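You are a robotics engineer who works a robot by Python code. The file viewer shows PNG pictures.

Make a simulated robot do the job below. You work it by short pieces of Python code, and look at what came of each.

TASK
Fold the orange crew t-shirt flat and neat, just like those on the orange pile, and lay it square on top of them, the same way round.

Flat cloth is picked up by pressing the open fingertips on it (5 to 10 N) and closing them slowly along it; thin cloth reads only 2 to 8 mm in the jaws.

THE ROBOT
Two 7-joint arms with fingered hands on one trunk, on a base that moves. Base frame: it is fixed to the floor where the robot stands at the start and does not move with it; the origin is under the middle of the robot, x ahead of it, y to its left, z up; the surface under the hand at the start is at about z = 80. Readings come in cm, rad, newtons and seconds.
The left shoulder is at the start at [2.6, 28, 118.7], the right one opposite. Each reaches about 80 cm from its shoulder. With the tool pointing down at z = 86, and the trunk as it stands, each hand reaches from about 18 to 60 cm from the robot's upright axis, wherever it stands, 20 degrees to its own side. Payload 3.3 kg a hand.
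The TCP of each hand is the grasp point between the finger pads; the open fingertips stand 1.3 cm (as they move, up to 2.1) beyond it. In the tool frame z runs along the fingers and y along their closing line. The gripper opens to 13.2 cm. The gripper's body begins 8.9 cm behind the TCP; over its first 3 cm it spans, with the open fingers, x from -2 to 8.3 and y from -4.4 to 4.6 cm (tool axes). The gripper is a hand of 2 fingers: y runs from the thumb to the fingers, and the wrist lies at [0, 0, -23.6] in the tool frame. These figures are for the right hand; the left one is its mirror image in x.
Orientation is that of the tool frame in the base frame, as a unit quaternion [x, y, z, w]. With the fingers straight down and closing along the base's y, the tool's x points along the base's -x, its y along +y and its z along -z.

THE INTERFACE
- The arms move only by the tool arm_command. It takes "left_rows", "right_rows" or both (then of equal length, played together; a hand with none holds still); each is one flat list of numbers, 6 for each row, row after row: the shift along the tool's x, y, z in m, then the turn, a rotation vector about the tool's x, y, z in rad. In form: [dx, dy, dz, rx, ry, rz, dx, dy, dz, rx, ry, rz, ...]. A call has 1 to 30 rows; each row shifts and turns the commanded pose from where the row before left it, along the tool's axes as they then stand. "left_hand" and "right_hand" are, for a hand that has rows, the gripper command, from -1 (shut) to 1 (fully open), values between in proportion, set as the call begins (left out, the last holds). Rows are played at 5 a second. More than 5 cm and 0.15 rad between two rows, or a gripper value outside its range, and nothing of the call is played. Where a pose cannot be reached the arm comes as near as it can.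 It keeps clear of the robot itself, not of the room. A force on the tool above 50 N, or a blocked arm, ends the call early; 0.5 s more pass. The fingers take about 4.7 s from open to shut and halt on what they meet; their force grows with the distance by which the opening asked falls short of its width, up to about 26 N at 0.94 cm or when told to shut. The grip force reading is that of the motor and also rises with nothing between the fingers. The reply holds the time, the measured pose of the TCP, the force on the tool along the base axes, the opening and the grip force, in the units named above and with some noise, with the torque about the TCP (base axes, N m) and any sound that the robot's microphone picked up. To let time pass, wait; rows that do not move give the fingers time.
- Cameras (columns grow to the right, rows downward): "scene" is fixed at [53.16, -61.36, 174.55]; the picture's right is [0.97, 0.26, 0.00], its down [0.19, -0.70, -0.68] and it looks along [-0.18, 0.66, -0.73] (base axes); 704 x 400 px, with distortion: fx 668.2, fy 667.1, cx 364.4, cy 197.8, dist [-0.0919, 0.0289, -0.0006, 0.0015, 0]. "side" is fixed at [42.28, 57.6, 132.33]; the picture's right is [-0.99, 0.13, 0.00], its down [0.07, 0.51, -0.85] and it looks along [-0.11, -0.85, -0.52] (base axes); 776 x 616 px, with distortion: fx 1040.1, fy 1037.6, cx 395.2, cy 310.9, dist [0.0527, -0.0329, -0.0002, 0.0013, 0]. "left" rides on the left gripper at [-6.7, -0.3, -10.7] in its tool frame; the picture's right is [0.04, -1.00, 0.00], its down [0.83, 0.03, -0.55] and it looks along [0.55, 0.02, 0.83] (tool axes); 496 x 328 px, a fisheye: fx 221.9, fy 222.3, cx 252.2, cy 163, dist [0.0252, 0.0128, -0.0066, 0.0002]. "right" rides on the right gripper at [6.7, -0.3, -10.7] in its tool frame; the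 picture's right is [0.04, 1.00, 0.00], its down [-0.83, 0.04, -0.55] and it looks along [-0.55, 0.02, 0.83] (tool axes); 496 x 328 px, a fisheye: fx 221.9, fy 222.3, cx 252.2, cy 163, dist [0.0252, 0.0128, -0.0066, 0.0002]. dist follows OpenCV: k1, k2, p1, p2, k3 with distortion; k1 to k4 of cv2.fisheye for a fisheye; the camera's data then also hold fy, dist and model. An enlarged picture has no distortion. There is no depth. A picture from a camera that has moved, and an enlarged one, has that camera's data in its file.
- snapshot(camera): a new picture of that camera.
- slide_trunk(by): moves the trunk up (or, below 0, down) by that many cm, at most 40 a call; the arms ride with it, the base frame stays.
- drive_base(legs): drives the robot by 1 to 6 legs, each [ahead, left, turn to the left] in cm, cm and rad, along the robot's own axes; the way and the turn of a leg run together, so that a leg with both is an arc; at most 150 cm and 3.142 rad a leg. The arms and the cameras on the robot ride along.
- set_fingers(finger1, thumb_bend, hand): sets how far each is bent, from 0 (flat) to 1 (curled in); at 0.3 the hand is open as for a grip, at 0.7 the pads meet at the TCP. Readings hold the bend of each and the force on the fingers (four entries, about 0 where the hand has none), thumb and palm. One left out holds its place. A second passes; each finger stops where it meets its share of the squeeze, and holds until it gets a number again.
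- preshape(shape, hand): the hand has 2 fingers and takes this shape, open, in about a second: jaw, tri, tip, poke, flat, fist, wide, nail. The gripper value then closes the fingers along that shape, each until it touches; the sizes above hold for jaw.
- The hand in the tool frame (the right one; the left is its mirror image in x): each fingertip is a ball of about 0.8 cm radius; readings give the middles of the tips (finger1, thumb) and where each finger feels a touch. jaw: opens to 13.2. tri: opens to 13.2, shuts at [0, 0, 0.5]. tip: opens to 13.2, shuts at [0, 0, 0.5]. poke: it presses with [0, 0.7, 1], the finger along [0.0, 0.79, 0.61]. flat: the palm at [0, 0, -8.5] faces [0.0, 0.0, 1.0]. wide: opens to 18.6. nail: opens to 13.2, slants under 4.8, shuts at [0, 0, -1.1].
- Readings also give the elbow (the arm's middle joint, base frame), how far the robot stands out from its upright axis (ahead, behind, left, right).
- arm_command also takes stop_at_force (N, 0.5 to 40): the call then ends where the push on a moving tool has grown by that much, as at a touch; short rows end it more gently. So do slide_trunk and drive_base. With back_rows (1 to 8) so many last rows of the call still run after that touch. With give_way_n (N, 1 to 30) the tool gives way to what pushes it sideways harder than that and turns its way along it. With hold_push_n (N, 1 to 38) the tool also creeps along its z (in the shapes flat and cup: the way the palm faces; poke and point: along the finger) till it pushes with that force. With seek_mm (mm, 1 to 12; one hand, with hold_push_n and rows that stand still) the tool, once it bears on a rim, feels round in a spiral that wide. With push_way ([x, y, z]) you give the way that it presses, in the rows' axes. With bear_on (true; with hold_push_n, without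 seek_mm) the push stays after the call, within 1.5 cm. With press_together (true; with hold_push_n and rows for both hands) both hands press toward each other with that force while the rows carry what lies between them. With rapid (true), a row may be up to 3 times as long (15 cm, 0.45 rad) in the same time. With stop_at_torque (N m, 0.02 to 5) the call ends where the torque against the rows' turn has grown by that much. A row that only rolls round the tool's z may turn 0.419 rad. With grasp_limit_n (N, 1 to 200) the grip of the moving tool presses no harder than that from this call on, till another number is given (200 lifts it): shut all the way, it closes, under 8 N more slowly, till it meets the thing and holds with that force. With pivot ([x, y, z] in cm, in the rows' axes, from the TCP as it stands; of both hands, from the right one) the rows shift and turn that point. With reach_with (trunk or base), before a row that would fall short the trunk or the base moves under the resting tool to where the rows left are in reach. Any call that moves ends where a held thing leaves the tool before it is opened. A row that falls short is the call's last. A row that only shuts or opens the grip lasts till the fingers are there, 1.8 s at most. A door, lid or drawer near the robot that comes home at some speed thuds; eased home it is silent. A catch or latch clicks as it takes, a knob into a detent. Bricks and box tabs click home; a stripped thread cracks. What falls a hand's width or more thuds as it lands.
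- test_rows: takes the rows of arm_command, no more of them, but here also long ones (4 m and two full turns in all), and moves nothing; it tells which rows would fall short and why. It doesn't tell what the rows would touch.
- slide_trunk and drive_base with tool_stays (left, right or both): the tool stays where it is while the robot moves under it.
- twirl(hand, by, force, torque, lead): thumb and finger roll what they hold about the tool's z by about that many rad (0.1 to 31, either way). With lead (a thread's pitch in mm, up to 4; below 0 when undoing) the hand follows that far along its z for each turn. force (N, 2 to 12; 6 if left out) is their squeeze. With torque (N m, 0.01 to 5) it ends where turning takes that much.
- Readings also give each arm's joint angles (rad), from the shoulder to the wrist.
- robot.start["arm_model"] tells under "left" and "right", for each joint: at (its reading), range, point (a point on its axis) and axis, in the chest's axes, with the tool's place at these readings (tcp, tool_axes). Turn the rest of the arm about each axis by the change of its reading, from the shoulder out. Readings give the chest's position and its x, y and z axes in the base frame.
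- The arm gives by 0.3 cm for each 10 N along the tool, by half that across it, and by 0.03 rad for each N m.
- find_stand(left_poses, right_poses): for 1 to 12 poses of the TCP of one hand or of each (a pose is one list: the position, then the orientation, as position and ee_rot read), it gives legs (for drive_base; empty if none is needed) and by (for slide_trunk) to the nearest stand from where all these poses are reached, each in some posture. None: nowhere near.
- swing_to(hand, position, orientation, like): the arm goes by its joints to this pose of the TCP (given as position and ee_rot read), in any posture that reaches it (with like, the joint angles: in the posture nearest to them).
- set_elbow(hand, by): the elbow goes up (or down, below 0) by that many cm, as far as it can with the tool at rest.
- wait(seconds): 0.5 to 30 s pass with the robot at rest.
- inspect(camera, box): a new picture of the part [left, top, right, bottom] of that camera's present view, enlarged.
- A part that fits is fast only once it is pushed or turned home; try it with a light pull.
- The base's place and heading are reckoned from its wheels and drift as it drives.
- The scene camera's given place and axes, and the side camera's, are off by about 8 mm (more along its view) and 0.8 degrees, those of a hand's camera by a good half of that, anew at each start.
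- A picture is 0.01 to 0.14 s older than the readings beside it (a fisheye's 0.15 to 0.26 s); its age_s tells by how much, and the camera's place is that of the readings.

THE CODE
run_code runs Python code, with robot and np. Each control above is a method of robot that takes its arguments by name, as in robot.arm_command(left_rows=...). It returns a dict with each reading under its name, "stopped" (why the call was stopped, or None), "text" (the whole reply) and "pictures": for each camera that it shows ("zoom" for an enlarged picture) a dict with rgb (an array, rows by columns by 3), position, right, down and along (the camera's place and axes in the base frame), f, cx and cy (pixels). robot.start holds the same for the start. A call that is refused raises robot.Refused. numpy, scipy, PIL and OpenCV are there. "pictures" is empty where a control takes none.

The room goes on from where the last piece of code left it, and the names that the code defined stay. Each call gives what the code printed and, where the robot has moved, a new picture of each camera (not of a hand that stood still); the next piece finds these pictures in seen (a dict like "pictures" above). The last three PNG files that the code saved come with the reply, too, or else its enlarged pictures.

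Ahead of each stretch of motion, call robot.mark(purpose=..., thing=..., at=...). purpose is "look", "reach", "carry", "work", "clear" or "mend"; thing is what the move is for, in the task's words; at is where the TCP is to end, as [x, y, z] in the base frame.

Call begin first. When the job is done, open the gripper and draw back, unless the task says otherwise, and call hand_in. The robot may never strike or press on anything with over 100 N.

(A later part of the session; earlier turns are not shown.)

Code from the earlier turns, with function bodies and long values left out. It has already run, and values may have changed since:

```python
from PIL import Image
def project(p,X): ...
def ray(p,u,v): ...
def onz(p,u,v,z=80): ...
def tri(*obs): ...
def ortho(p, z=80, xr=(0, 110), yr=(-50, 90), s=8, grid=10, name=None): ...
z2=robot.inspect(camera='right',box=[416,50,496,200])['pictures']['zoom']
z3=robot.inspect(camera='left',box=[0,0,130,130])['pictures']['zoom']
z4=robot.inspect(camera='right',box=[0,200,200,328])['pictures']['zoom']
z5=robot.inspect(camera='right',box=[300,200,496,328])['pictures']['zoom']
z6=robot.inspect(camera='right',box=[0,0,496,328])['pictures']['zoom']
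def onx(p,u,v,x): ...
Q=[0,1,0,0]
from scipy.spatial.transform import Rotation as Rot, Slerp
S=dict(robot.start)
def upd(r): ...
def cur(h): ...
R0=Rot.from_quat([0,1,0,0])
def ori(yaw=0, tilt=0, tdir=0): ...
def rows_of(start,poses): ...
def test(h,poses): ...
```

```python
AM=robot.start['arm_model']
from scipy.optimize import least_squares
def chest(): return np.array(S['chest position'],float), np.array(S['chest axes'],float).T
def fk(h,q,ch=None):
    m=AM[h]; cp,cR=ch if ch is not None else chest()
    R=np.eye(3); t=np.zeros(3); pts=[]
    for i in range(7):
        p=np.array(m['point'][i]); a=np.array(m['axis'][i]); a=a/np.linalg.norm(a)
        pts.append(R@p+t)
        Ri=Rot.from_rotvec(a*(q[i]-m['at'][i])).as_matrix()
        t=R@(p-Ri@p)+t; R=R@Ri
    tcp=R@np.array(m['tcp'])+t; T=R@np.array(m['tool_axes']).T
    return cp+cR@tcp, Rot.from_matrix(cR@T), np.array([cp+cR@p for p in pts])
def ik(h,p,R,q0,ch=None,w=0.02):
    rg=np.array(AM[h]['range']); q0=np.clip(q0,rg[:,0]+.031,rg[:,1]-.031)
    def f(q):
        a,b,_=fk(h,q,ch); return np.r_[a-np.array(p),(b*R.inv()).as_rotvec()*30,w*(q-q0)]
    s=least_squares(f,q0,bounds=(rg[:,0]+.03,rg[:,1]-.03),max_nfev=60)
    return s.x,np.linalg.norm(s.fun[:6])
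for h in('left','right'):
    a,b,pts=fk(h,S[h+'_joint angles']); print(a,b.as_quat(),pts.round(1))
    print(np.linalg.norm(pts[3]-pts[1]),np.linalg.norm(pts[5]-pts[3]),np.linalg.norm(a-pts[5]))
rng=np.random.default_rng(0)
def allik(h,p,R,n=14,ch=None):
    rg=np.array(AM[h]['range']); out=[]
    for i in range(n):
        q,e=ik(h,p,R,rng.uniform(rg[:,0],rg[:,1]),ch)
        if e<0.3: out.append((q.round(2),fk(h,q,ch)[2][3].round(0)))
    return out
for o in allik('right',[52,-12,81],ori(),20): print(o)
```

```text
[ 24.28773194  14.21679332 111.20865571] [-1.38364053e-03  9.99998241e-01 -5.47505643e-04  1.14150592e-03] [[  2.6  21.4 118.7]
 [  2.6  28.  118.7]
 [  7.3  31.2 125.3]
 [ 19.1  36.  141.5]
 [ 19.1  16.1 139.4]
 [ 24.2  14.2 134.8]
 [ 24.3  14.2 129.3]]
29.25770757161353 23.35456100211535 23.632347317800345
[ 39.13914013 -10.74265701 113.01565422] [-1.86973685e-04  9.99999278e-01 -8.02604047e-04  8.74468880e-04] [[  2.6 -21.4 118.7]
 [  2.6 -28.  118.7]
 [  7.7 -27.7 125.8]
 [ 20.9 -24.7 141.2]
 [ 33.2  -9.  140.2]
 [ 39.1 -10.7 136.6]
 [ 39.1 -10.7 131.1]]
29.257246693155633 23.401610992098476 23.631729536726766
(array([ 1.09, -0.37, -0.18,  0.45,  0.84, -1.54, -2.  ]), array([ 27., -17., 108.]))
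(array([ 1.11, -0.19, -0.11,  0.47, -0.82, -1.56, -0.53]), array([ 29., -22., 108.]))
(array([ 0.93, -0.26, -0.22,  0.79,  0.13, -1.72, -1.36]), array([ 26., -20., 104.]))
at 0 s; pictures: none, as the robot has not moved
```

```python
import re
def short(t): return t.split('\n')[0][:330]
for x in (54,56,58,60,62,64,66,70):
    print(x,short(test('left',[([40,28,85],ori()),([x,28,81],ori())])))
za=robot.inspect(camera='right',box=[130,0,330,240])['pictures']['zoom']
zb=robot.inspect(camera='side',box=[440,300,700,540])['pictures']['zoom']
ortho(z6,z=80.2,xr=(5,95),yr=(-40,55),s=12,grid=5,name='a.png');
ortho(za,z=80.2,xr=(5,95),yr=(-40,25),s=12,grid=5,name='b.png');
Image.fromarray(zb['rgb']).save('c.png')
```

```text
54 every row is in reach
56 left hand would fall short: row 2 (row 2: joint 3 at its end (1 is at the shoulder); short by 1.8 cm and 0.0 rad; another posture of the arm reaches the last pose; with reach_with the robot looks for a place from which the rows are in reach)
58 left hand would fall short: row 2 (row 2: joint 3 at its end (1 is at the shoulder); short by 3.8 cm and 0.0 rad; the last pose is in reach with the trunk moved by -5.0 cm; with reach_with the robot looks for a place from which the rows are in reach)
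60 left hand would fall short: row 2 (row 2: joint 3 at its end (1 is at the shoulder); short by 5.8 cm and 0.0 rad; the last pose is in reach with the trunk moved by -15.0 cm; with reach_with the robot looks for a place from which the rows are in reach)
62 left hand would fall short: row 2 (row 2: joint 3 at its end (1 is at the shoulder); short by 7.7 cm and 0.0 rad; no clear posture reaches the last pose from here; it does with the base 10.0 cm ahead and 0.0 to the left; it does with the tool turned by [0.0, -0.524, 0.0] rad about the base axes; with reach_with the robot looks f
64 left hand would fall short: row 2 (row 2: joint 3 at its end (1 is at the shoulder); short by 9.7 cm and 0.0 rad; no clear posture reaches the last pose from here; it does with the base 10.0 cm ahead and 0.0 to the left and the trunk moved by -15.0; it does with the tool turned by [0.0, -0.524, 0.0] rad about the base axes; with
66 left hand would fall short: row 2 (row 2: joint 3 at its end (1 is at the shoulder); short by 11.7 cm and 0.0 rad; no clear posture reaches the last pose from here; it does with the base 10.0 cm ahead and 0.0 to the left and the trunk moved by -15.0; with reach_with the robot looks for a place from which the rows are in reach)
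70 left hand would fall short: row 2 (row 2: joint 3 at its end (1 is at the shoulder); short by 15.7 cm and 0.0 rad; no clear posture reaches the last pose from here; it does with the base 20.0 cm ahead and 0.0 to the left; with reach_with the robot looks for a place from which the rows are in reach)
at 0 s; pictures: scene, side, a.png, b.png, c.png
```

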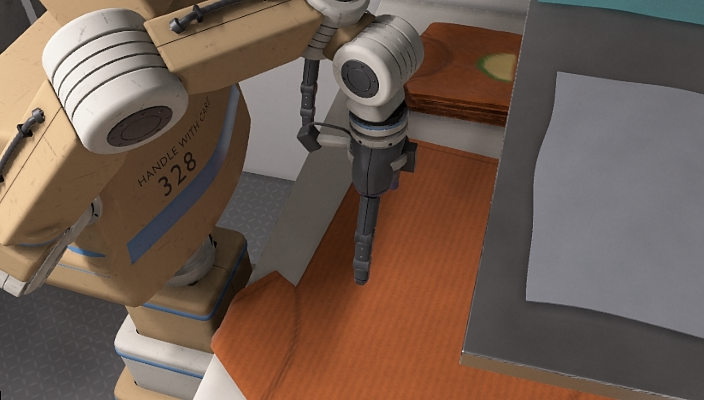

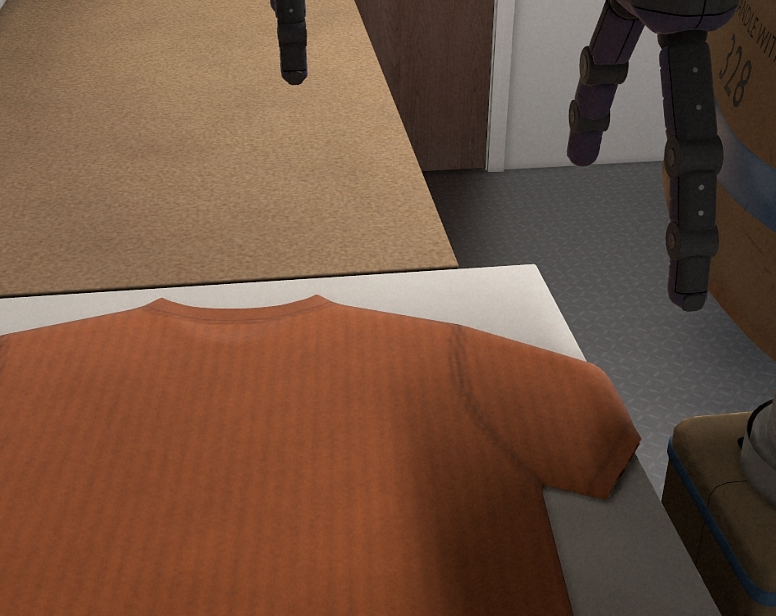

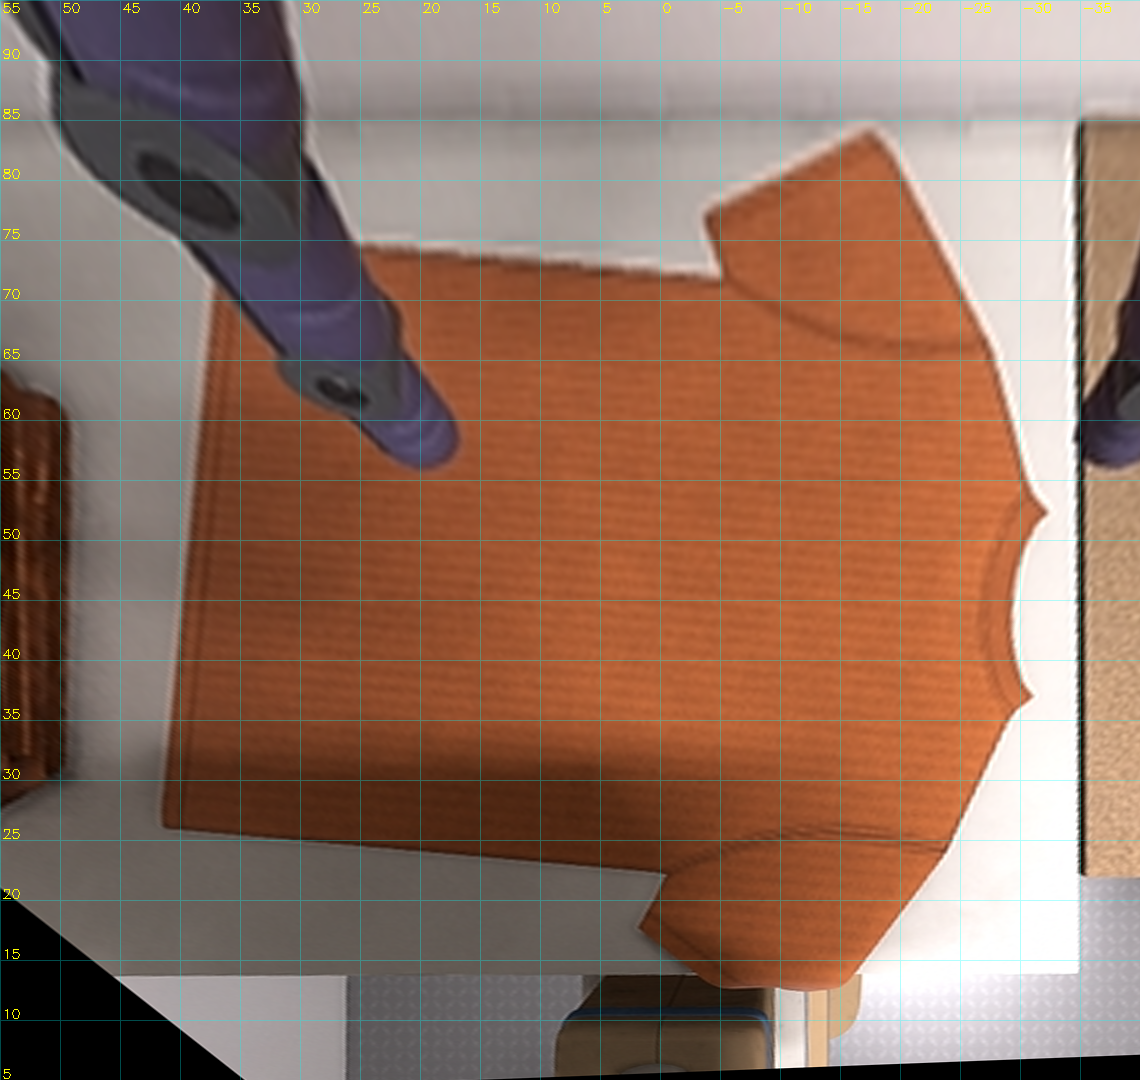

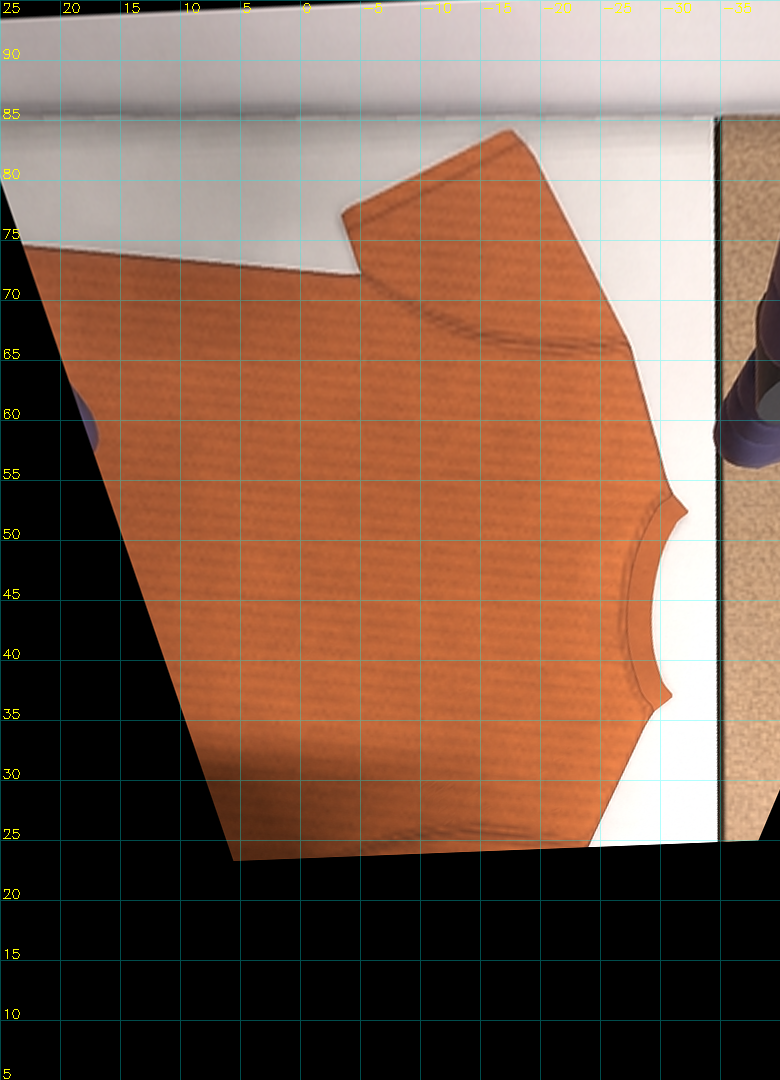

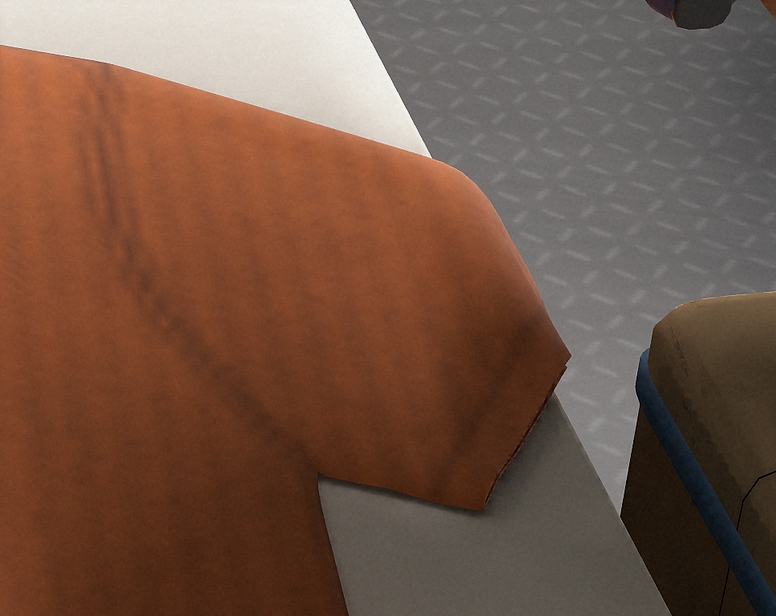

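```python
def interp_path(start,wps,n=None,step=4.0,rstep=0.12,ease=True):
    # smooth path through waypoints [(p,R),...]; returns list of poses (without the start)
    from scipy.interpolate import PchipInterpolator
    P=np.array([start[0]]+[np.array(w[0],float) for w in wps]); Rs=[start[1]]+[w[1] for w in wps]
    d=[max(np.linalg.norm(P[i+1]-P[i])/step,(Rs[i].inv()*Rs[i+1]).magnitude()/rstep,1e-3) for i in range(len(wps))]
    t=np.r_[0,np.cumsum(d)]
    if n is None: n=int(np.ceil(t[-1]*(1.2 if ease else 1)))+(1 if ease else 0)
    s=np.linspace(0,1,n+1)[1:]
    if ease:
        a=min(0.17,2.0/n); vv=1/(1-a)
        s=np.where(s<a,vv*s*s/(2*a),np.where(s>1-a,1-vv*(1-s)**2/(2*a),vv*(s-a/2)))
    tt=np.clip(s*t[-1],0,t[-1])
    Pi=PchipInterpolator(t,P)(tt); Ri=Slerp(t,Rot.concatenate(Rs))(tt)
    return [(Pi[i],Ri[i]) for i in range(n)]
def both_paths(L,Rr,n=None,**k):
    if n is None:
        n=max([len(interp_path(cur(h),w,**k)) for h,w in(('left',L),('right',Rr)) if w])
    return [interp_path(cur(h),w,n=n,**k) if w else None for h,w in(('left',L),('right',Rr))]
def rowargs(pl,pr):
    a={}
    if pl: a['left_rows']=rows_of(cur('left'),pl)
    if pr: a['right_rows']=rows_of(cur('right'),pr)
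    return a
def show(r=None):
    r=r or S
    print('stopped:',r.get('stopped'),'t',r.get('time_s'),'base',S['robot x, y, heading'],'chest',S['chest position'])
    for h in('left','right'):
        print(h,S[h+'_position'],'F',S[h+'_contact_force'],'w',S[h+'_gripper_width'],'gf',S[h+'_gripper_force'],'q',np.round(S[h+'_joint angles'],2),'el',S[h+'_elbow'])
def G(w): return -1+2*w/13.2
def simq(h,poses,ch=None):
    q=np.array(S[h+'_joint angles']); out=[]
    for p,R in poses:
        q,e=ik(h,p,R,q,ch); out.append((q,e))
    return out
for bx in (0,-4):
  b=np.array([bx,12,0])
  for yl in(-85,95):
    pl,pr=both_paths([(np.array([29.3,38.5,92])-b,ori(yl)),(np.array([29.3,38.5,82])-b,ori(yl))],[(np.array([17.8,-15.5,92])-b,ori(85)),(np.array([17.8,-15.5,82])-b,ori(85))])
    print(bx,yl,len(pl),robot.test_rows(**rowargs(pl,pr))['text'])
    print(simq('left',pl)[-1],simq('right',pr)[-1])
```

```text
0 -85 19 left hand would fall short: row 17 (row 17: joint 3, 7 at its end (1 is at the shoulder); short by 3.7 cm and 0.017 rad; the last pose is in reach with the trunk moved by 5.0 cm; with reach_with the robot looks for a place from which the rows are in reach)
right hand would fall short: row 9, 10, 11, 12, 13, 14, 15, 16, 17, 18, 19 (row 9: joint 1, 4 at its end (1 is at the shoulder); short by 0.8 cm and 0.035 rad; the last pose is in reach with the trunk moved by 5.0 cm; with reach_with the robot looks for a place from which the rows are in reach)
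left fingertips at the last pose, as now bent (base frame): [[36.5, 27.1, 81.6], [21.7, 25.8, 81.6]]
right fingertips at the last pose, as now bent (base frame): [[10.3, -27.0, 81.6], [25.1, -28.2, 81.6]]
(array([ 2.03252582,  0.38026473, -2.53563   ,  2.26091533, -0.7432205 ,
       -0.13364574, -2.97197   ]), np.float64(1.8512943031892763)) (array([ 1.89578847,  0.52370189, -2.53563   ,  2.48327   , -0.80819807,
       -0.35626649,  0.17784687]), np.float64(3.0883636321218364))
0 95 21 right hand would fall short: row 10, 11, 12, 13, 14, 15, 16, 17, 18, 19, 20, 21 (row 10: joint 4 at its end (1 is at the shoulder); short by 1.0 cm and 0.035 rad; the last pose is in reach with the trunk moved by 5.0 cm; with reach_with the robot looks for a place from which the rows are in reach)
left fingertips at the last pose, as now bent (base frame): [[21.8, 25.9, 81.6], [36.6, 27.2, 81.6]]
right fingertips at the last pose, as now bent (base frame): [[10.3, -27.0, 81.6], [25.1, -28.2, 81.6]]
(array([ 1.78404175,  0.66467718, -2.14119837,  2.20406942, -1.11425121,
       -0.1408168 , -0.01914827]), np.float64(1.0852861092195356e-06)) (array([ 1.89578843,  0.52370195, -2.53563   ,  2.48327   , -0.80819808,
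       -0.35626655,  0.17784682]), np.float64(3.0883636321186447))
-4 -85 19 left hand would fall short: row 15, 17 (row 15: joint 3, 7 at its end (1 is at the shoulder); short by 1.7 cm and 0.087 rad; another posture of the arm reaches the last pose; with reach_with the robot looks for a place from which the rows are in reach)
right hand would fall short: row 11, 12, 13, 14, 15, 16, 17, 18 (row 11: joint 4 at its end (1 is at the shoulder); short by 2.1 cm and 0.087 rad; another posture of the arm reaches the last pose; with reach_with the robot looks for a place from which the rows are in reach)
left fingertips at the last pose, as now bent (base frame): [[40.6, 27.2, 81.6], [25.7, 25.9, 81.6]]
right fingertips at the last pose, as now bent (base frame): [[14.3, -27.0, 81.6], [29.1, -28.2, 81.6]]
(array([ 2.0390972 ,  0.31445571, -2.53563   ,  2.13423189, -0.73155206,
       -0.0466276 , -2.97197   ]), np.float64(3.309968843675716)) (array([ 1.97244109,  0.53261377, -2.53563   ,  2.48327   , -0.8074983 ,
       -0.32838206,  0.16922295]), np.float64(0.38054375826533143))
-4 95 21 right hand would fall short: row 12, 13, 14, 15, 16, 17, 18, 19, 20 (row 12: joint 4 at its end (1 is at the shoulder); short by 1.7 cm and 0.07 rad; another posture of the arm reaches the last pose; with reach_with the robot looks for a place from which the rows are in reach)
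left fingertips at the last pose, as now bent (base frame): [[25.8, 25.9, 81.6], [40.7, 27.1, 81.6]]
right fingertips at the last pose, as now bent (base frame): [[14.3, -27.0, 81.6], [29.1, -28.3, 81.6]]
(array([ 1.79285171,  0.62555035, -2.1451601 ,  2.02672031, -1.08952513,
       -0.05237233, -0.14113246]), np.float64(8.786113465405519e-07)) (array([ 1.97244108,  0.53261377, -2.53563   ,  2.48327   , -0.8074983 ,
       -0.32838207,  0.16922295]), np.float64(0.38054375826433806))
at 0 s; pictures: scene, side
```

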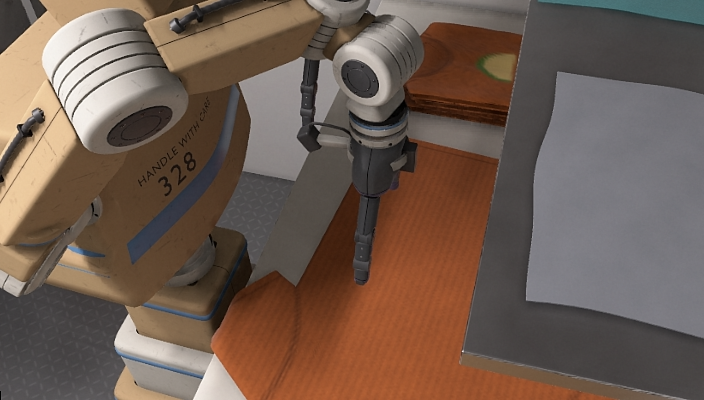

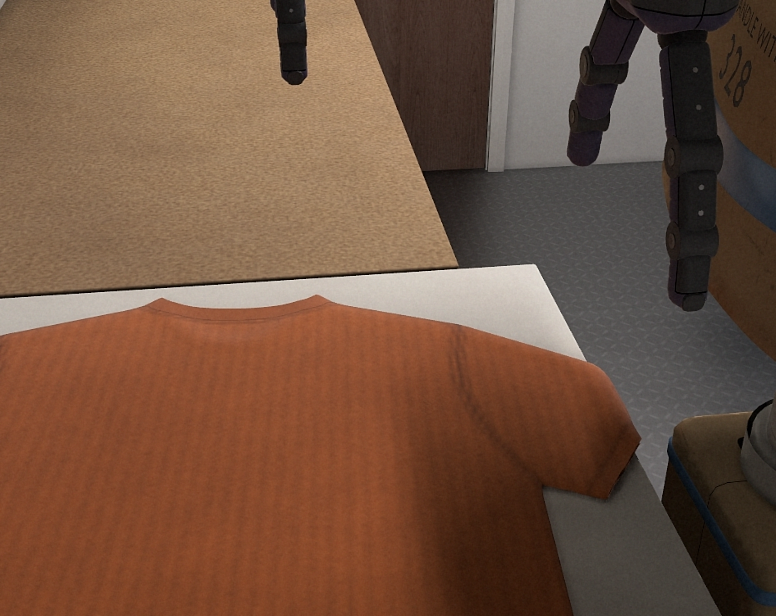

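```python
for bx,by in ((0,0),(-3,0),(-5,0),(-5,4)):
    b=np.array([bx,by,0])
    pl,pr=both_paths([(np.array([29.3,38.5,90])-b,ori(85)),(np.array([29.3,38.5,82])-b,ori(85))],[(np.array([20,-15.5,90])-b,ori(85)),(np.array([17.8,-15.5,82])-b,ori(85))])
    t=robot.test_rows(**rowargs(pl,pr))['text']
    print(bx,by,len(pl),[l[:260] for l in t.split('\n') if 'fingertips' not in l])
    print(simq('left',pl)[-1],simq('right',pr)[-1])
```

```text
0 0 19 ['right hand would fall short: row 15, 17 (row 15: joint 3, 4 at its end (1 is at the shoulder); short by 1.7 cm and 0.07 rad; another posture of the arm reaches the last pose; with reach_with the robot looks for a place from which the rows are in reach)']
(array([ 1.94191161,  1.05008172, -2.34640307,  2.1211785 , -1.07723475,
       -0.09312258, -0.67684041]), np.float64(1.1633894053814792e-06)) (array([ 2.13210838, -0.31796065, -2.53563   ,  2.48133612, -0.39141778,
       -0.34064596,  0.8038319 ]), np.float64(3.420936751687967e-06))
-3 0 19 ['every row is in reach']
(array([ 1.91244719,  0.98260058, -2.3138025 ,  1.99363567, -1.06477032,
       -0.03016127, -0.71991598]), np.float64(9.78294871684549e-07)) (array([ 1.89994532,  0.03401008, -2.26733603,  2.39813338, -0.86641141,
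       -0.24687414,  0.6795275 ]), np.float64(1.2455918937184636e-06))
-5 0 19 ['every row is in reach']
(array([ 1.89239202,  0.93636498, -2.29500504,  1.90344473, -1.05842465,
        0.01226188, -0.75136703]), np.float64(8.854067021212578e-07)) (array([ 1.92411204,  0.06302935, -2.29471914,  2.33458881, -0.82860552,
       -0.19417189,  0.58872967]), np.float64(1.1184510286100132e-06))
-5 4 19 ['every row is in reach']
(array([ 1.84431113,  0.8456852 , -2.22431823,  1.95133208, -1.07785246,
       -0.01548989, -0.61016666]), np.float64(8.542033128909741e-07)) (array([ 1.9141671 ,  0.22139517, -2.3396577 ,  2.4043672 , -0.85470579,
       -0.25204697,  0.48094141]), np.float64(1.2153931466323018e-06))
at 0 s; pictures: scene, side
```

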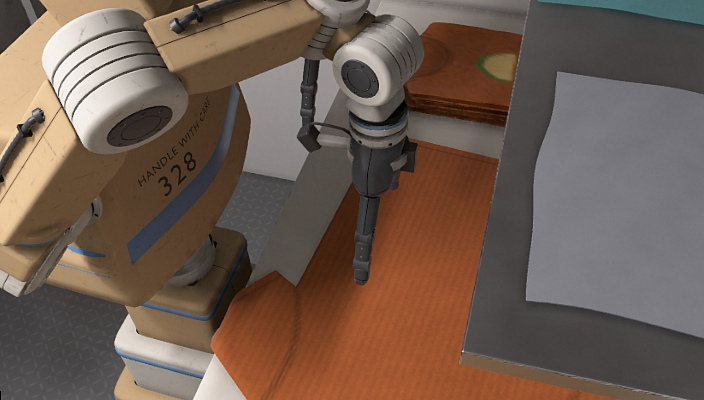

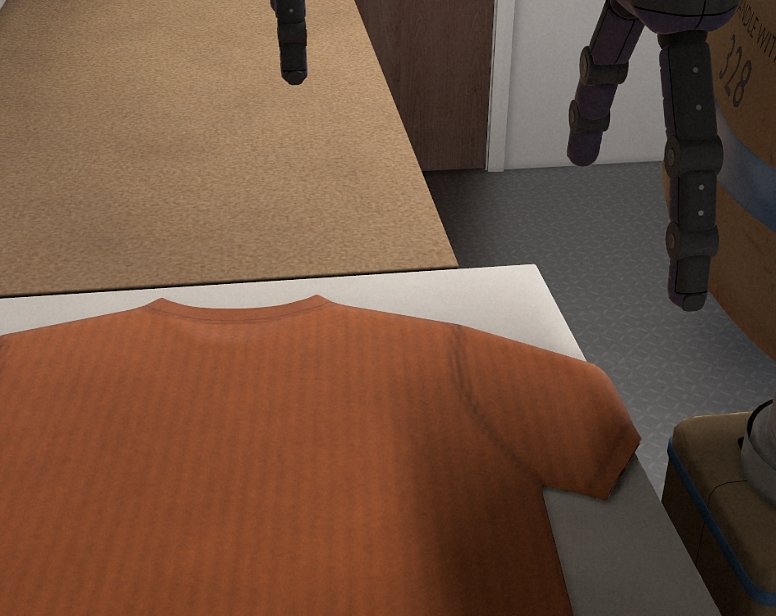

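```python
robot.mark(purpose='reach',thing='orange crew t-shirt, near sleeve and hem corner',at=[17.8,-15.5,82])
r=upd(robot.drive_base(legs=[[-5,4,0]])); show(r)
zl1=robot.inspect(camera='left',box=[0,0,130,130])['pictures']['zoom']
zr1=robot.inspect(camera='right',box=[416,50,496,200])['pictures']['zoom']
pl,pr=both_paths([([29.3,38.5,88],ori(85))],[([18.3,-15.5,88],ori(85))])
a=rowargs(pl,pr); t=robot.test_rows(**a)['text']; print(t)
if t.startswith('every'):
    r=upd(robot.arm_command(**a,left_hand=G(4),right_hand=G(4))); show(r); print(S['left_fingertips'],S['right_fingertips'])
```

```text
stopped: None t 1.4 base [-5.28, 4.07, -0.003] chest [-4.21, 4.14, 118.65]
left [19.5, 18.38, 111.06] F [-0.1, 0.0, -0.1] w 13.19 gf 0.0 q [ 2.55  0.38 -1.64  2.17 -1.22  0.88 -1.21] el [14.0, 40.1, 141.5]
right [34.31, -6.62, 112.86] F [0.1, 0.3, 0.1] w 13.19 gf 0.1 q [ 2.54 -0.03 -2.17  1.36 -1.22  1.04  1.28] el [15.9, -20.7, 141.2]
every row is in reach
left fingertips at the last pose, as now bent (base frame): [[21.9, 39.1, 87.6], [36.8, 37.8, 87.6]]
right fingertips at the last pose, as now bent (base frame): [[10.9, -15.0, 87.5], [25.7, -16.3, 87.5]]
stopped: None t 5.8 base [-5.27, 4.07, -0.003] chest [-4.05, 4.1, 118.63]
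left [29.33, 38.4, 88.14] F [-0.2, -0.1, 0.1] w 3.98 gf 0.0 q [ 2.04  0.87 -2.2   2.06 -1.2   0.11 -0.54] el [16.9, 52.8, 125.9]
right [18.3, -15.59, 88.0] F [0.1, 0.3, 0.0] w 3.98 gf 0.0 q [ 2.11  0.3  -2.21  2.51 -0.91 -0.05  0.55] el [23.2, -30.6, 131.2]
[[0.05, 2.83, 0.51], [0.0, -2.82, 0.53]] [[-0.02, 2.81, 0.55], [-0.02, -2.9, 0.44]]
at 6 s; pictures: scene, right, left, side, 041_zoom.png, 042_zoom.png
```

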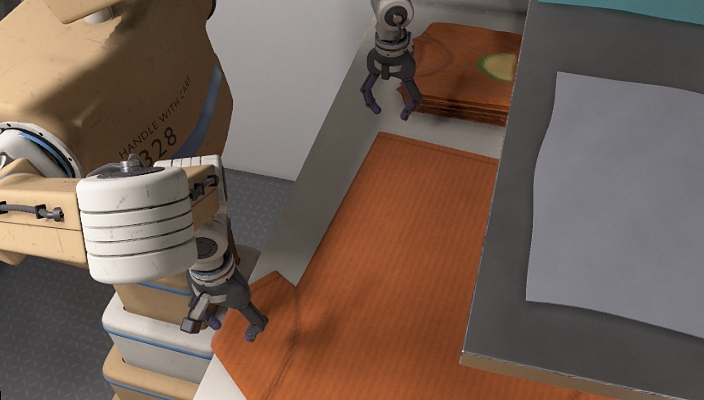

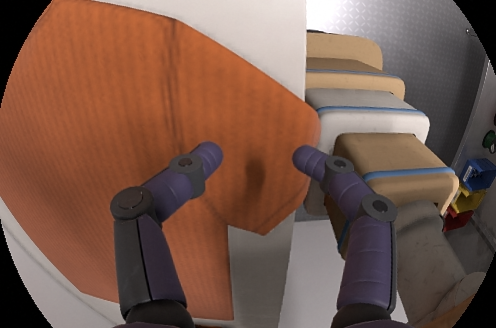

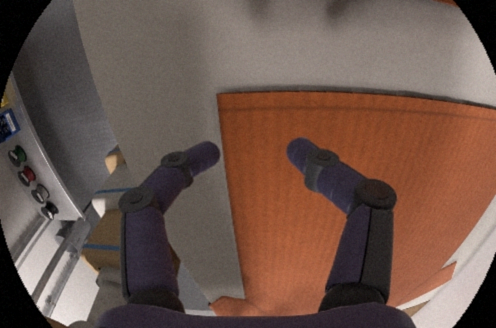

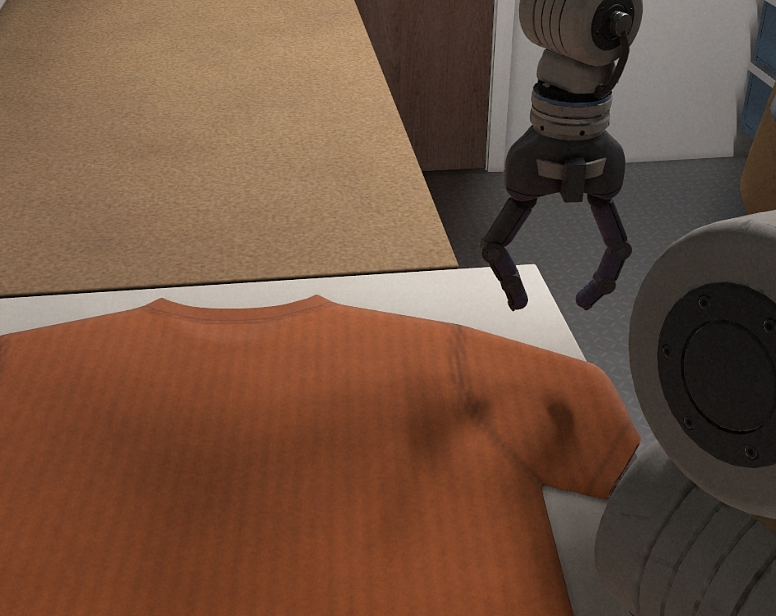

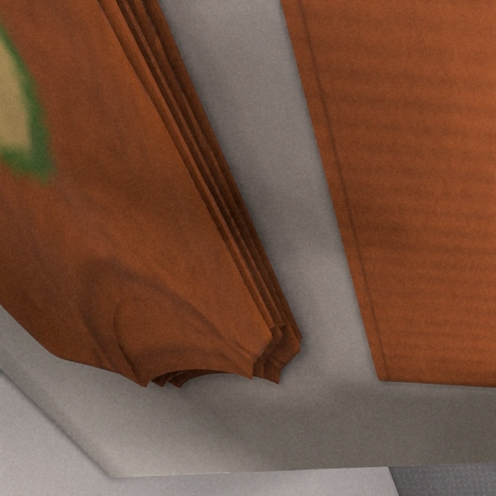

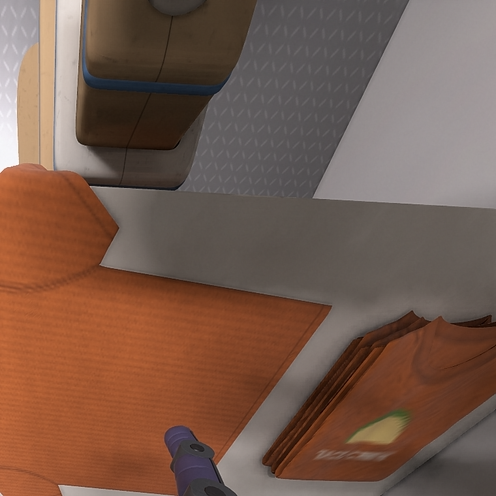

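```python
A1=dict(seen)
ortho(A1['left'],z=80.2,xr=(15,45),yr=(25,55),s=24,grid=5,name='a.png')
ortho(A1['right'],z=80.2,xr=(5,35),yr=(-27,8),s=24,grid=5,name='b.png')
print(onz(A1['left'],217.5,93.5,80.2), tri((A1['left'],217.5,93.5),(z2,378,270),(z3,366,420),(zl1,383,380),(zr1,331,305)))
print(tri((A1['left'],217.5,93.5),(z3,366,420),(zl1,383,380)))
print(tri((A1['right'],227.5,224),(z2,131,223),(zr1,99,265)))
ortho(zr1,z=85.5,xr=(15,75),yr=(35,95),s=12,grid=5,name='c.png');
```

```text
[26.59092065 40.22648841 80.2       ] (array([26.15758048, 40.0146894 , 80.78794047]), [0.63, 0.37, 0.3, 0.7, 0.54])
(array([26.14049469, 40.09514629, 79.61555273]), [0.33, 0.29, 0.28])
(array([22.09982031, -0.25315087, 79.74757485]), [0.08, 0.04, 0.1])
at 6 s; pictures: a.png, b.png, c.png
```

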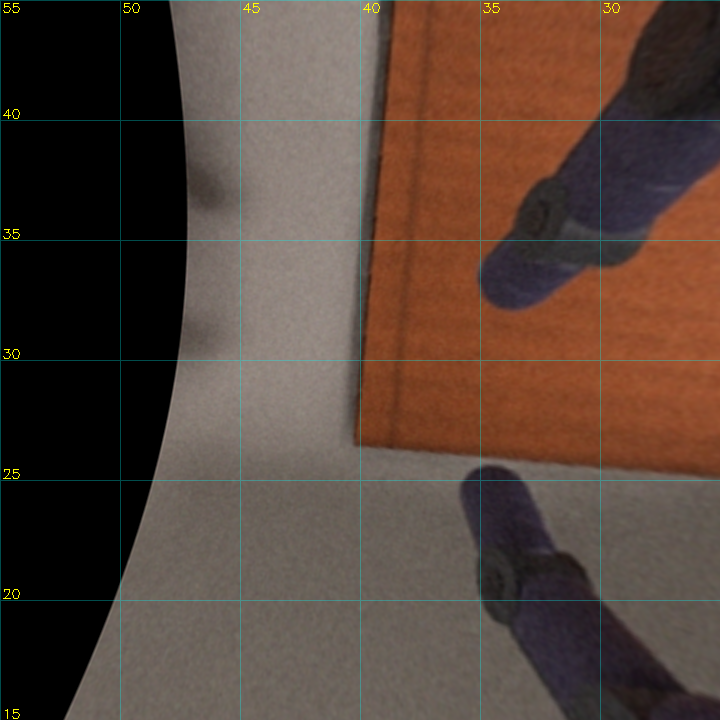

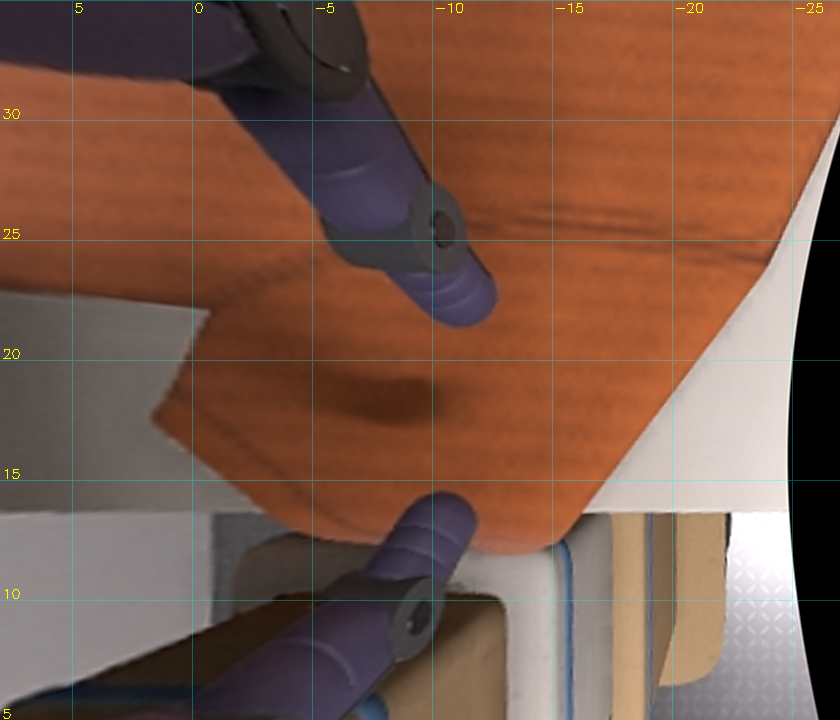

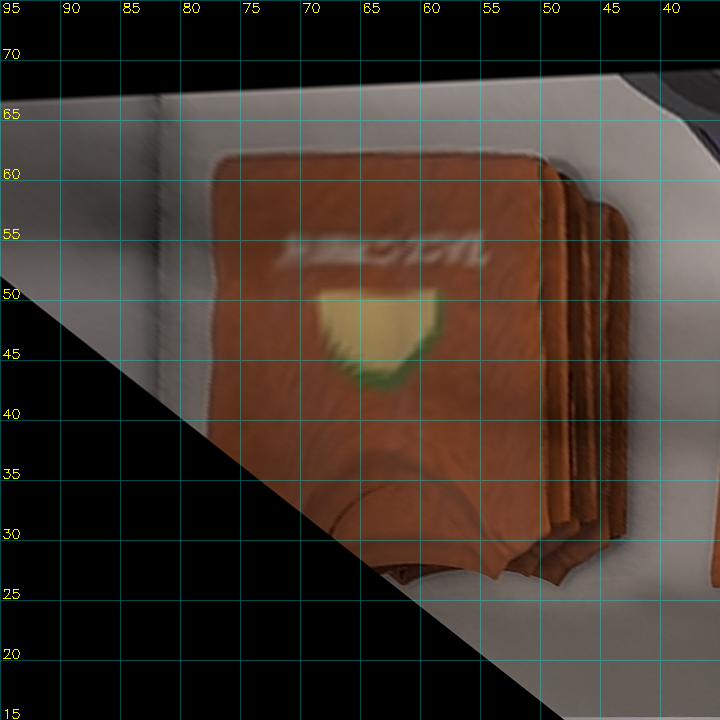

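```python
robot.mark(purpose='reach',thing='orange crew t-shirt, near sleeve and hem corner',at=[17.6,-14.5,81.4])
pl,pr=both_paths([([29.7,38.1,84],ori(85)),([29.7,38.1,81.0],ori(85))],[([17.6,-14.5,84],ori(85)),([17.6,-14.5,81.0],ori(85))],n=12)
r=upd(robot.arm_command(**rowargs(pl,pr),stop_at_force=3)); show(r)
Z=[0.0]*6
r=upd(robot.arm_command(left_rows=Z*5,right_rows=Z*5,hold_push_n=6)); show(r); print(r['text'])
```

```text
stopped: stopped in row 12 (right hand): the force on the tool changed by as much as was asked; the commanded pose now lies on the row's line, as far along as the tool got t 9.4 base [-5.27, 4.06, -0.003] chest [-4.05, 4.12, 118.82]
left [29.67, 38.07, 81.59] F [0.1, -0.2, 0.8] w 4.03 gf 0.0 q [ 1.8   0.84 -2.17  1.94 -1.1  -0.04 -0.61] el [18.5, 52.2, 121.5]
right [17.62, -14.48, 81.57] F [0.1, 0.7, 3.4] w 4.03 gf 0.1 q [ 1.81  0.25 -2.22  2.4  -1.   -0.27  0.52] el [26.0, -29.0, 123.2]
stopped: None t 11.1 base [-5.27, 4.06, -0.003] chest [-4.1, 4.09, 118.83]
left [29.73, 38.06, 81.56] F [-0.1, -0.5, 6.2] w 3.83 gf 0.0 q [ 1.8   0.84 -2.17  1.94 -1.1  -0.04 -0.61] el [18.5, 52.2, 121.4]
right [17.63, -14.49, 81.55] F [-0.2, 1.0, 5.0] w 4.05 gf 0.0 q [ 1.81  0.25 -2.22  2.39 -1.   -0.27  0.51] el [26.0, -29.1, 123.2]
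time_s: 11.1
left_position: [29.73, 38.06, 81.56]
left_ee_rot: [-0.676, 0.737, -0.001, -0.001]
left_contact_force: [-0.1, -0.5, 6.2]
left_mean force: [-0.26, -0.46, 4.71]
left_wrist_torque: [-0.03, -0.09, -0.01]
left_gripper_width: 3.83
left_gripper_force: 0.0
left_shape: jaw
left_bend: [0.58, 0.59]
left_finger forces: [0.0, 0.0, 0.0, 0.1, 0.1, 0.0]
left_fingertips: [[0.05, 2.83, 0.51], [0.05, -2.76, 0.49]]
left_joint angles: [1.796, 0.845, -2.168, 1.939, -1.103, -0.035, -0.611]
left_elbow: [18.5, 52.2, 121.4]
right_position: [17.63, -14.49, 81.55]
right_ee_rot: [-0.676, 0.737, 0.002, 0.001]
right_contact_force: [-0.2, 1.0, 5.0]
right_mean force: [-0.16, 1.0, 4.99]
right_wrist_torque: [0.03, 0.07, 0.01]
right_gripper_width: 4.05
right_gripper_force: 0.0
right_shape: jaw
right_bend: [0.58, 0.58]
right_finger forces: [0.1, 0.0, 0.0, 0.0, 0.0, 0.1]
right_fingertips: [[-0.02, 2.81, 0.55], [-0.02, -2.9, 0.44]]
right_joint angles: [1.808, 0.251, -2.217, 2.393, -0.995, -0.271, 0.51]
right_elbow: [26.0, -29.1, 123.2]
left joints allow a turn about the tool's z of: [2.443, -3.665]
right joints allow a turn about the tool's z of: [2.443, -3.491]
trunk travel left (down, up): [-46.7, 29.4]
robot x, y, heading: [-5.27, 4.06, -0.003]
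stands out: [42.0, 31.0, 56.0, 40.0]
chest position: [-4.1, 4.09, 118.83]
chest axes: [[0.9995, -0.0003, -0.0302], [0.0003, 1.0, -0.0008], [0.0302, 0.0008, 0.9995]]
at 11 s; pictures: scene, right, left, side
```

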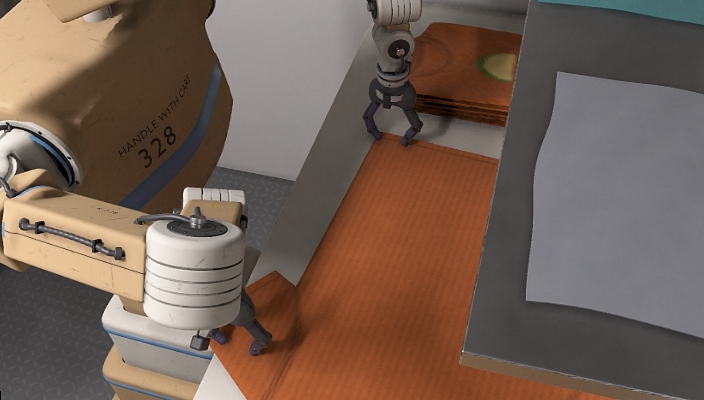

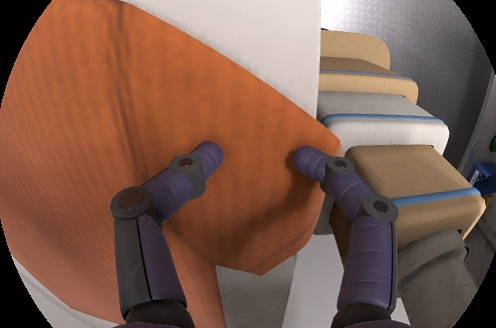

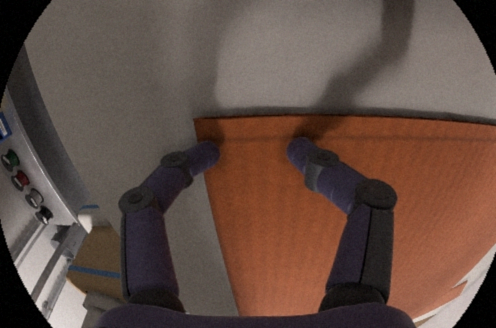

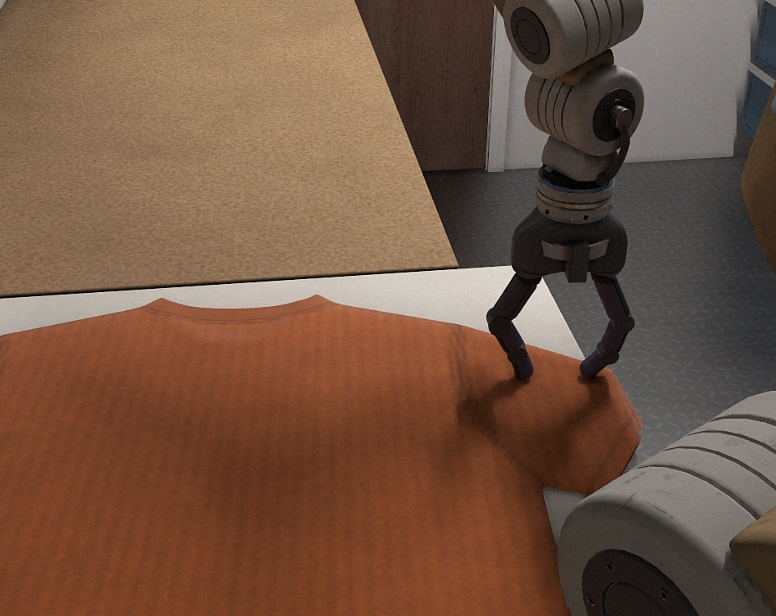

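```python
robot.mark(purpose='work',thing='orange crew t-shirt, pinch the near side',at=[17.6,-14.5,81.5])
r=upd(robot.arm_command(left_rows=Z*10,right_rows=Z*10,hold_push_n=6,left_hand=-1,right_hand=-1)); show(r)
print(S['left_finger forces'],S['right_finger forces'],S['left_fingertips'],S['right_fingertips'])
zz=robot.inspect(camera='left',box=[190,100,320,200]); zz=robot.inspect(camera='right',box=[190,100,320,200]); zz=robot.inspect(camera='side',box=[440,270,680,500])
```

```text
stopped: None t 16.1 base [-5.27, 4.07, -0.003] chest [-4.06, 4.1, 118.83]
left [29.7, 38.01, 81.58] F [0.6, -0.2, 5.2] w 0.0 gf 25.7 q [ 1.8   0.84 -2.16  1.94 -1.11 -0.04 -0.61] el [18.5, 52.2, 121.4]
right [17.63, -14.51, 81.4] F [1.6, -0.3, 6.2] w 0.64 gf 26.6 q [ 1.8   0.24 -2.22  2.39 -1.   -0.27  0.52] el [26.1, -28.7, 123.1]
[0.0, 0.0, 0.0, 0.0, 0.0, 0.0] [0.1, 0.0, 0.0, 0.0, 0.1, 0.0] [[0.01, 0.91, 0.47], [-0.02, -0.67, 0.48]] [[0.05, 1.36, 0.27], [-0.01, -0.15, 0.32]]
at 16 s; pictures: scene, right, left, side, 050_zoom.png, 051_zoom.png, 052_zoom.png
```

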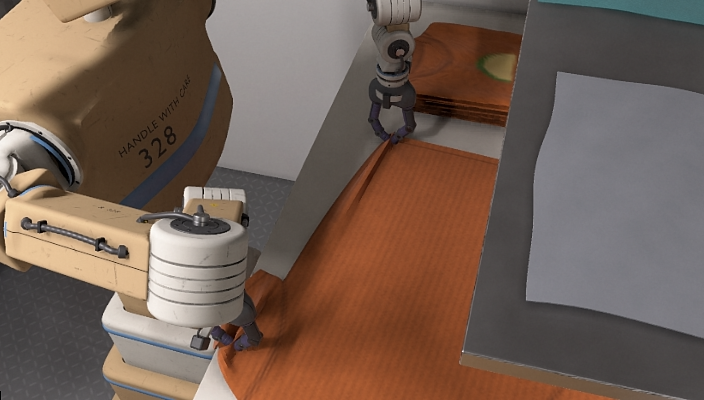

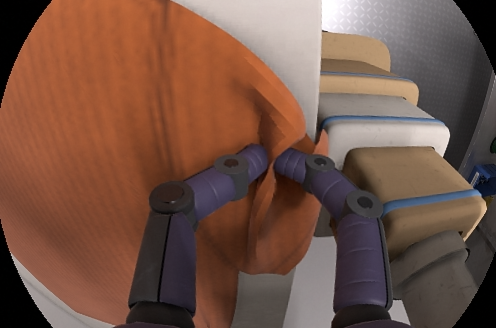

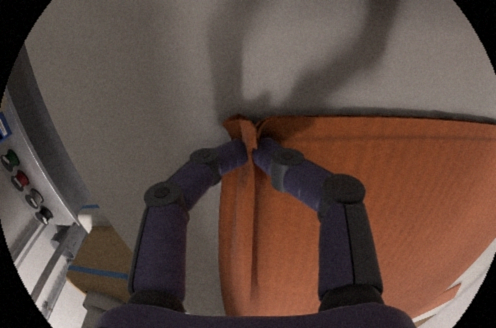

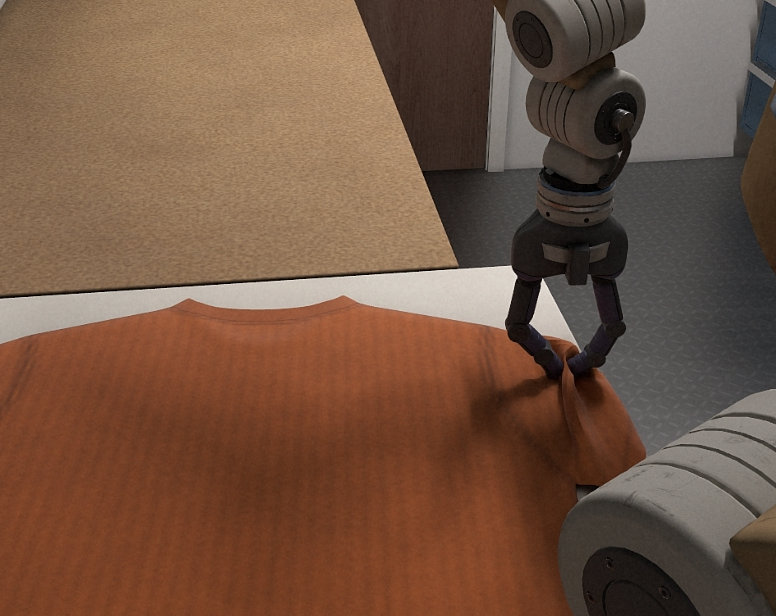

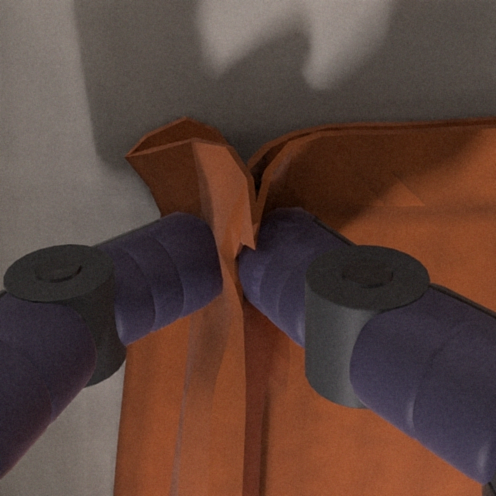

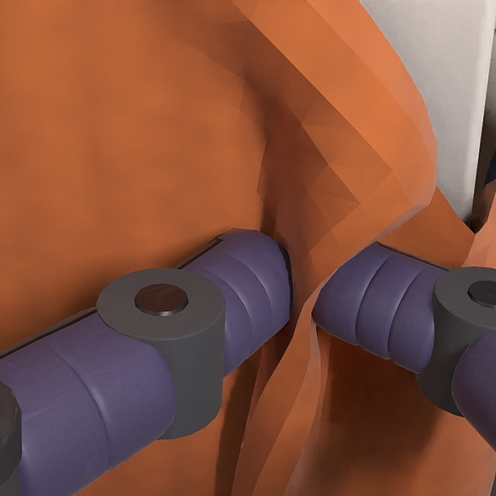

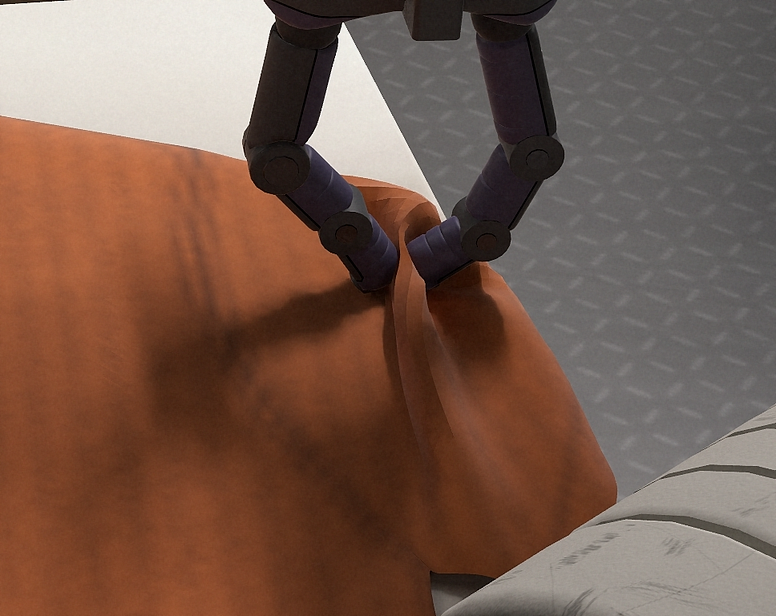

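```python
robot.mark(purpose='work',thing='orange crew t-shirt, draw it nearer and square',at=[4.0,-16.7,84])
pl,pr=both_paths([([28.8,37.8,83.6],ori(86)),([24.5,36.8,84.0],ori(90))],[([17.6,-15,83.4],ori(86)),([17.6,-16.7,84.0],ori(90))],n=8)
r=upd(robot.arm_command(**rowargs(pl,pr))); show(r)
```

```text
stopped: None t 18.1 base [-5.27, 4.07, -0.003] chest [-4.05, 4.08, 118.82]
left [24.5, 36.83, 83.79] F [0.3, -0.4, -0.1] w 0.0 gf 25.9 q [ 1.85  0.92 -2.13  2.22 -1.19 -0.09 -0.33] el [16.9, 53.7, 122.2]
right [17.59, -16.71, 83.83] F [0.2, 0.5, 0.0] w 0.63 gf 25.9 q [ 1.89  0.35 -2.21  2.48 -1.02 -0.23  0.41] el [25.0, -32.0, 125.3]
at 18 s; pictures: scene, right, left, side
```

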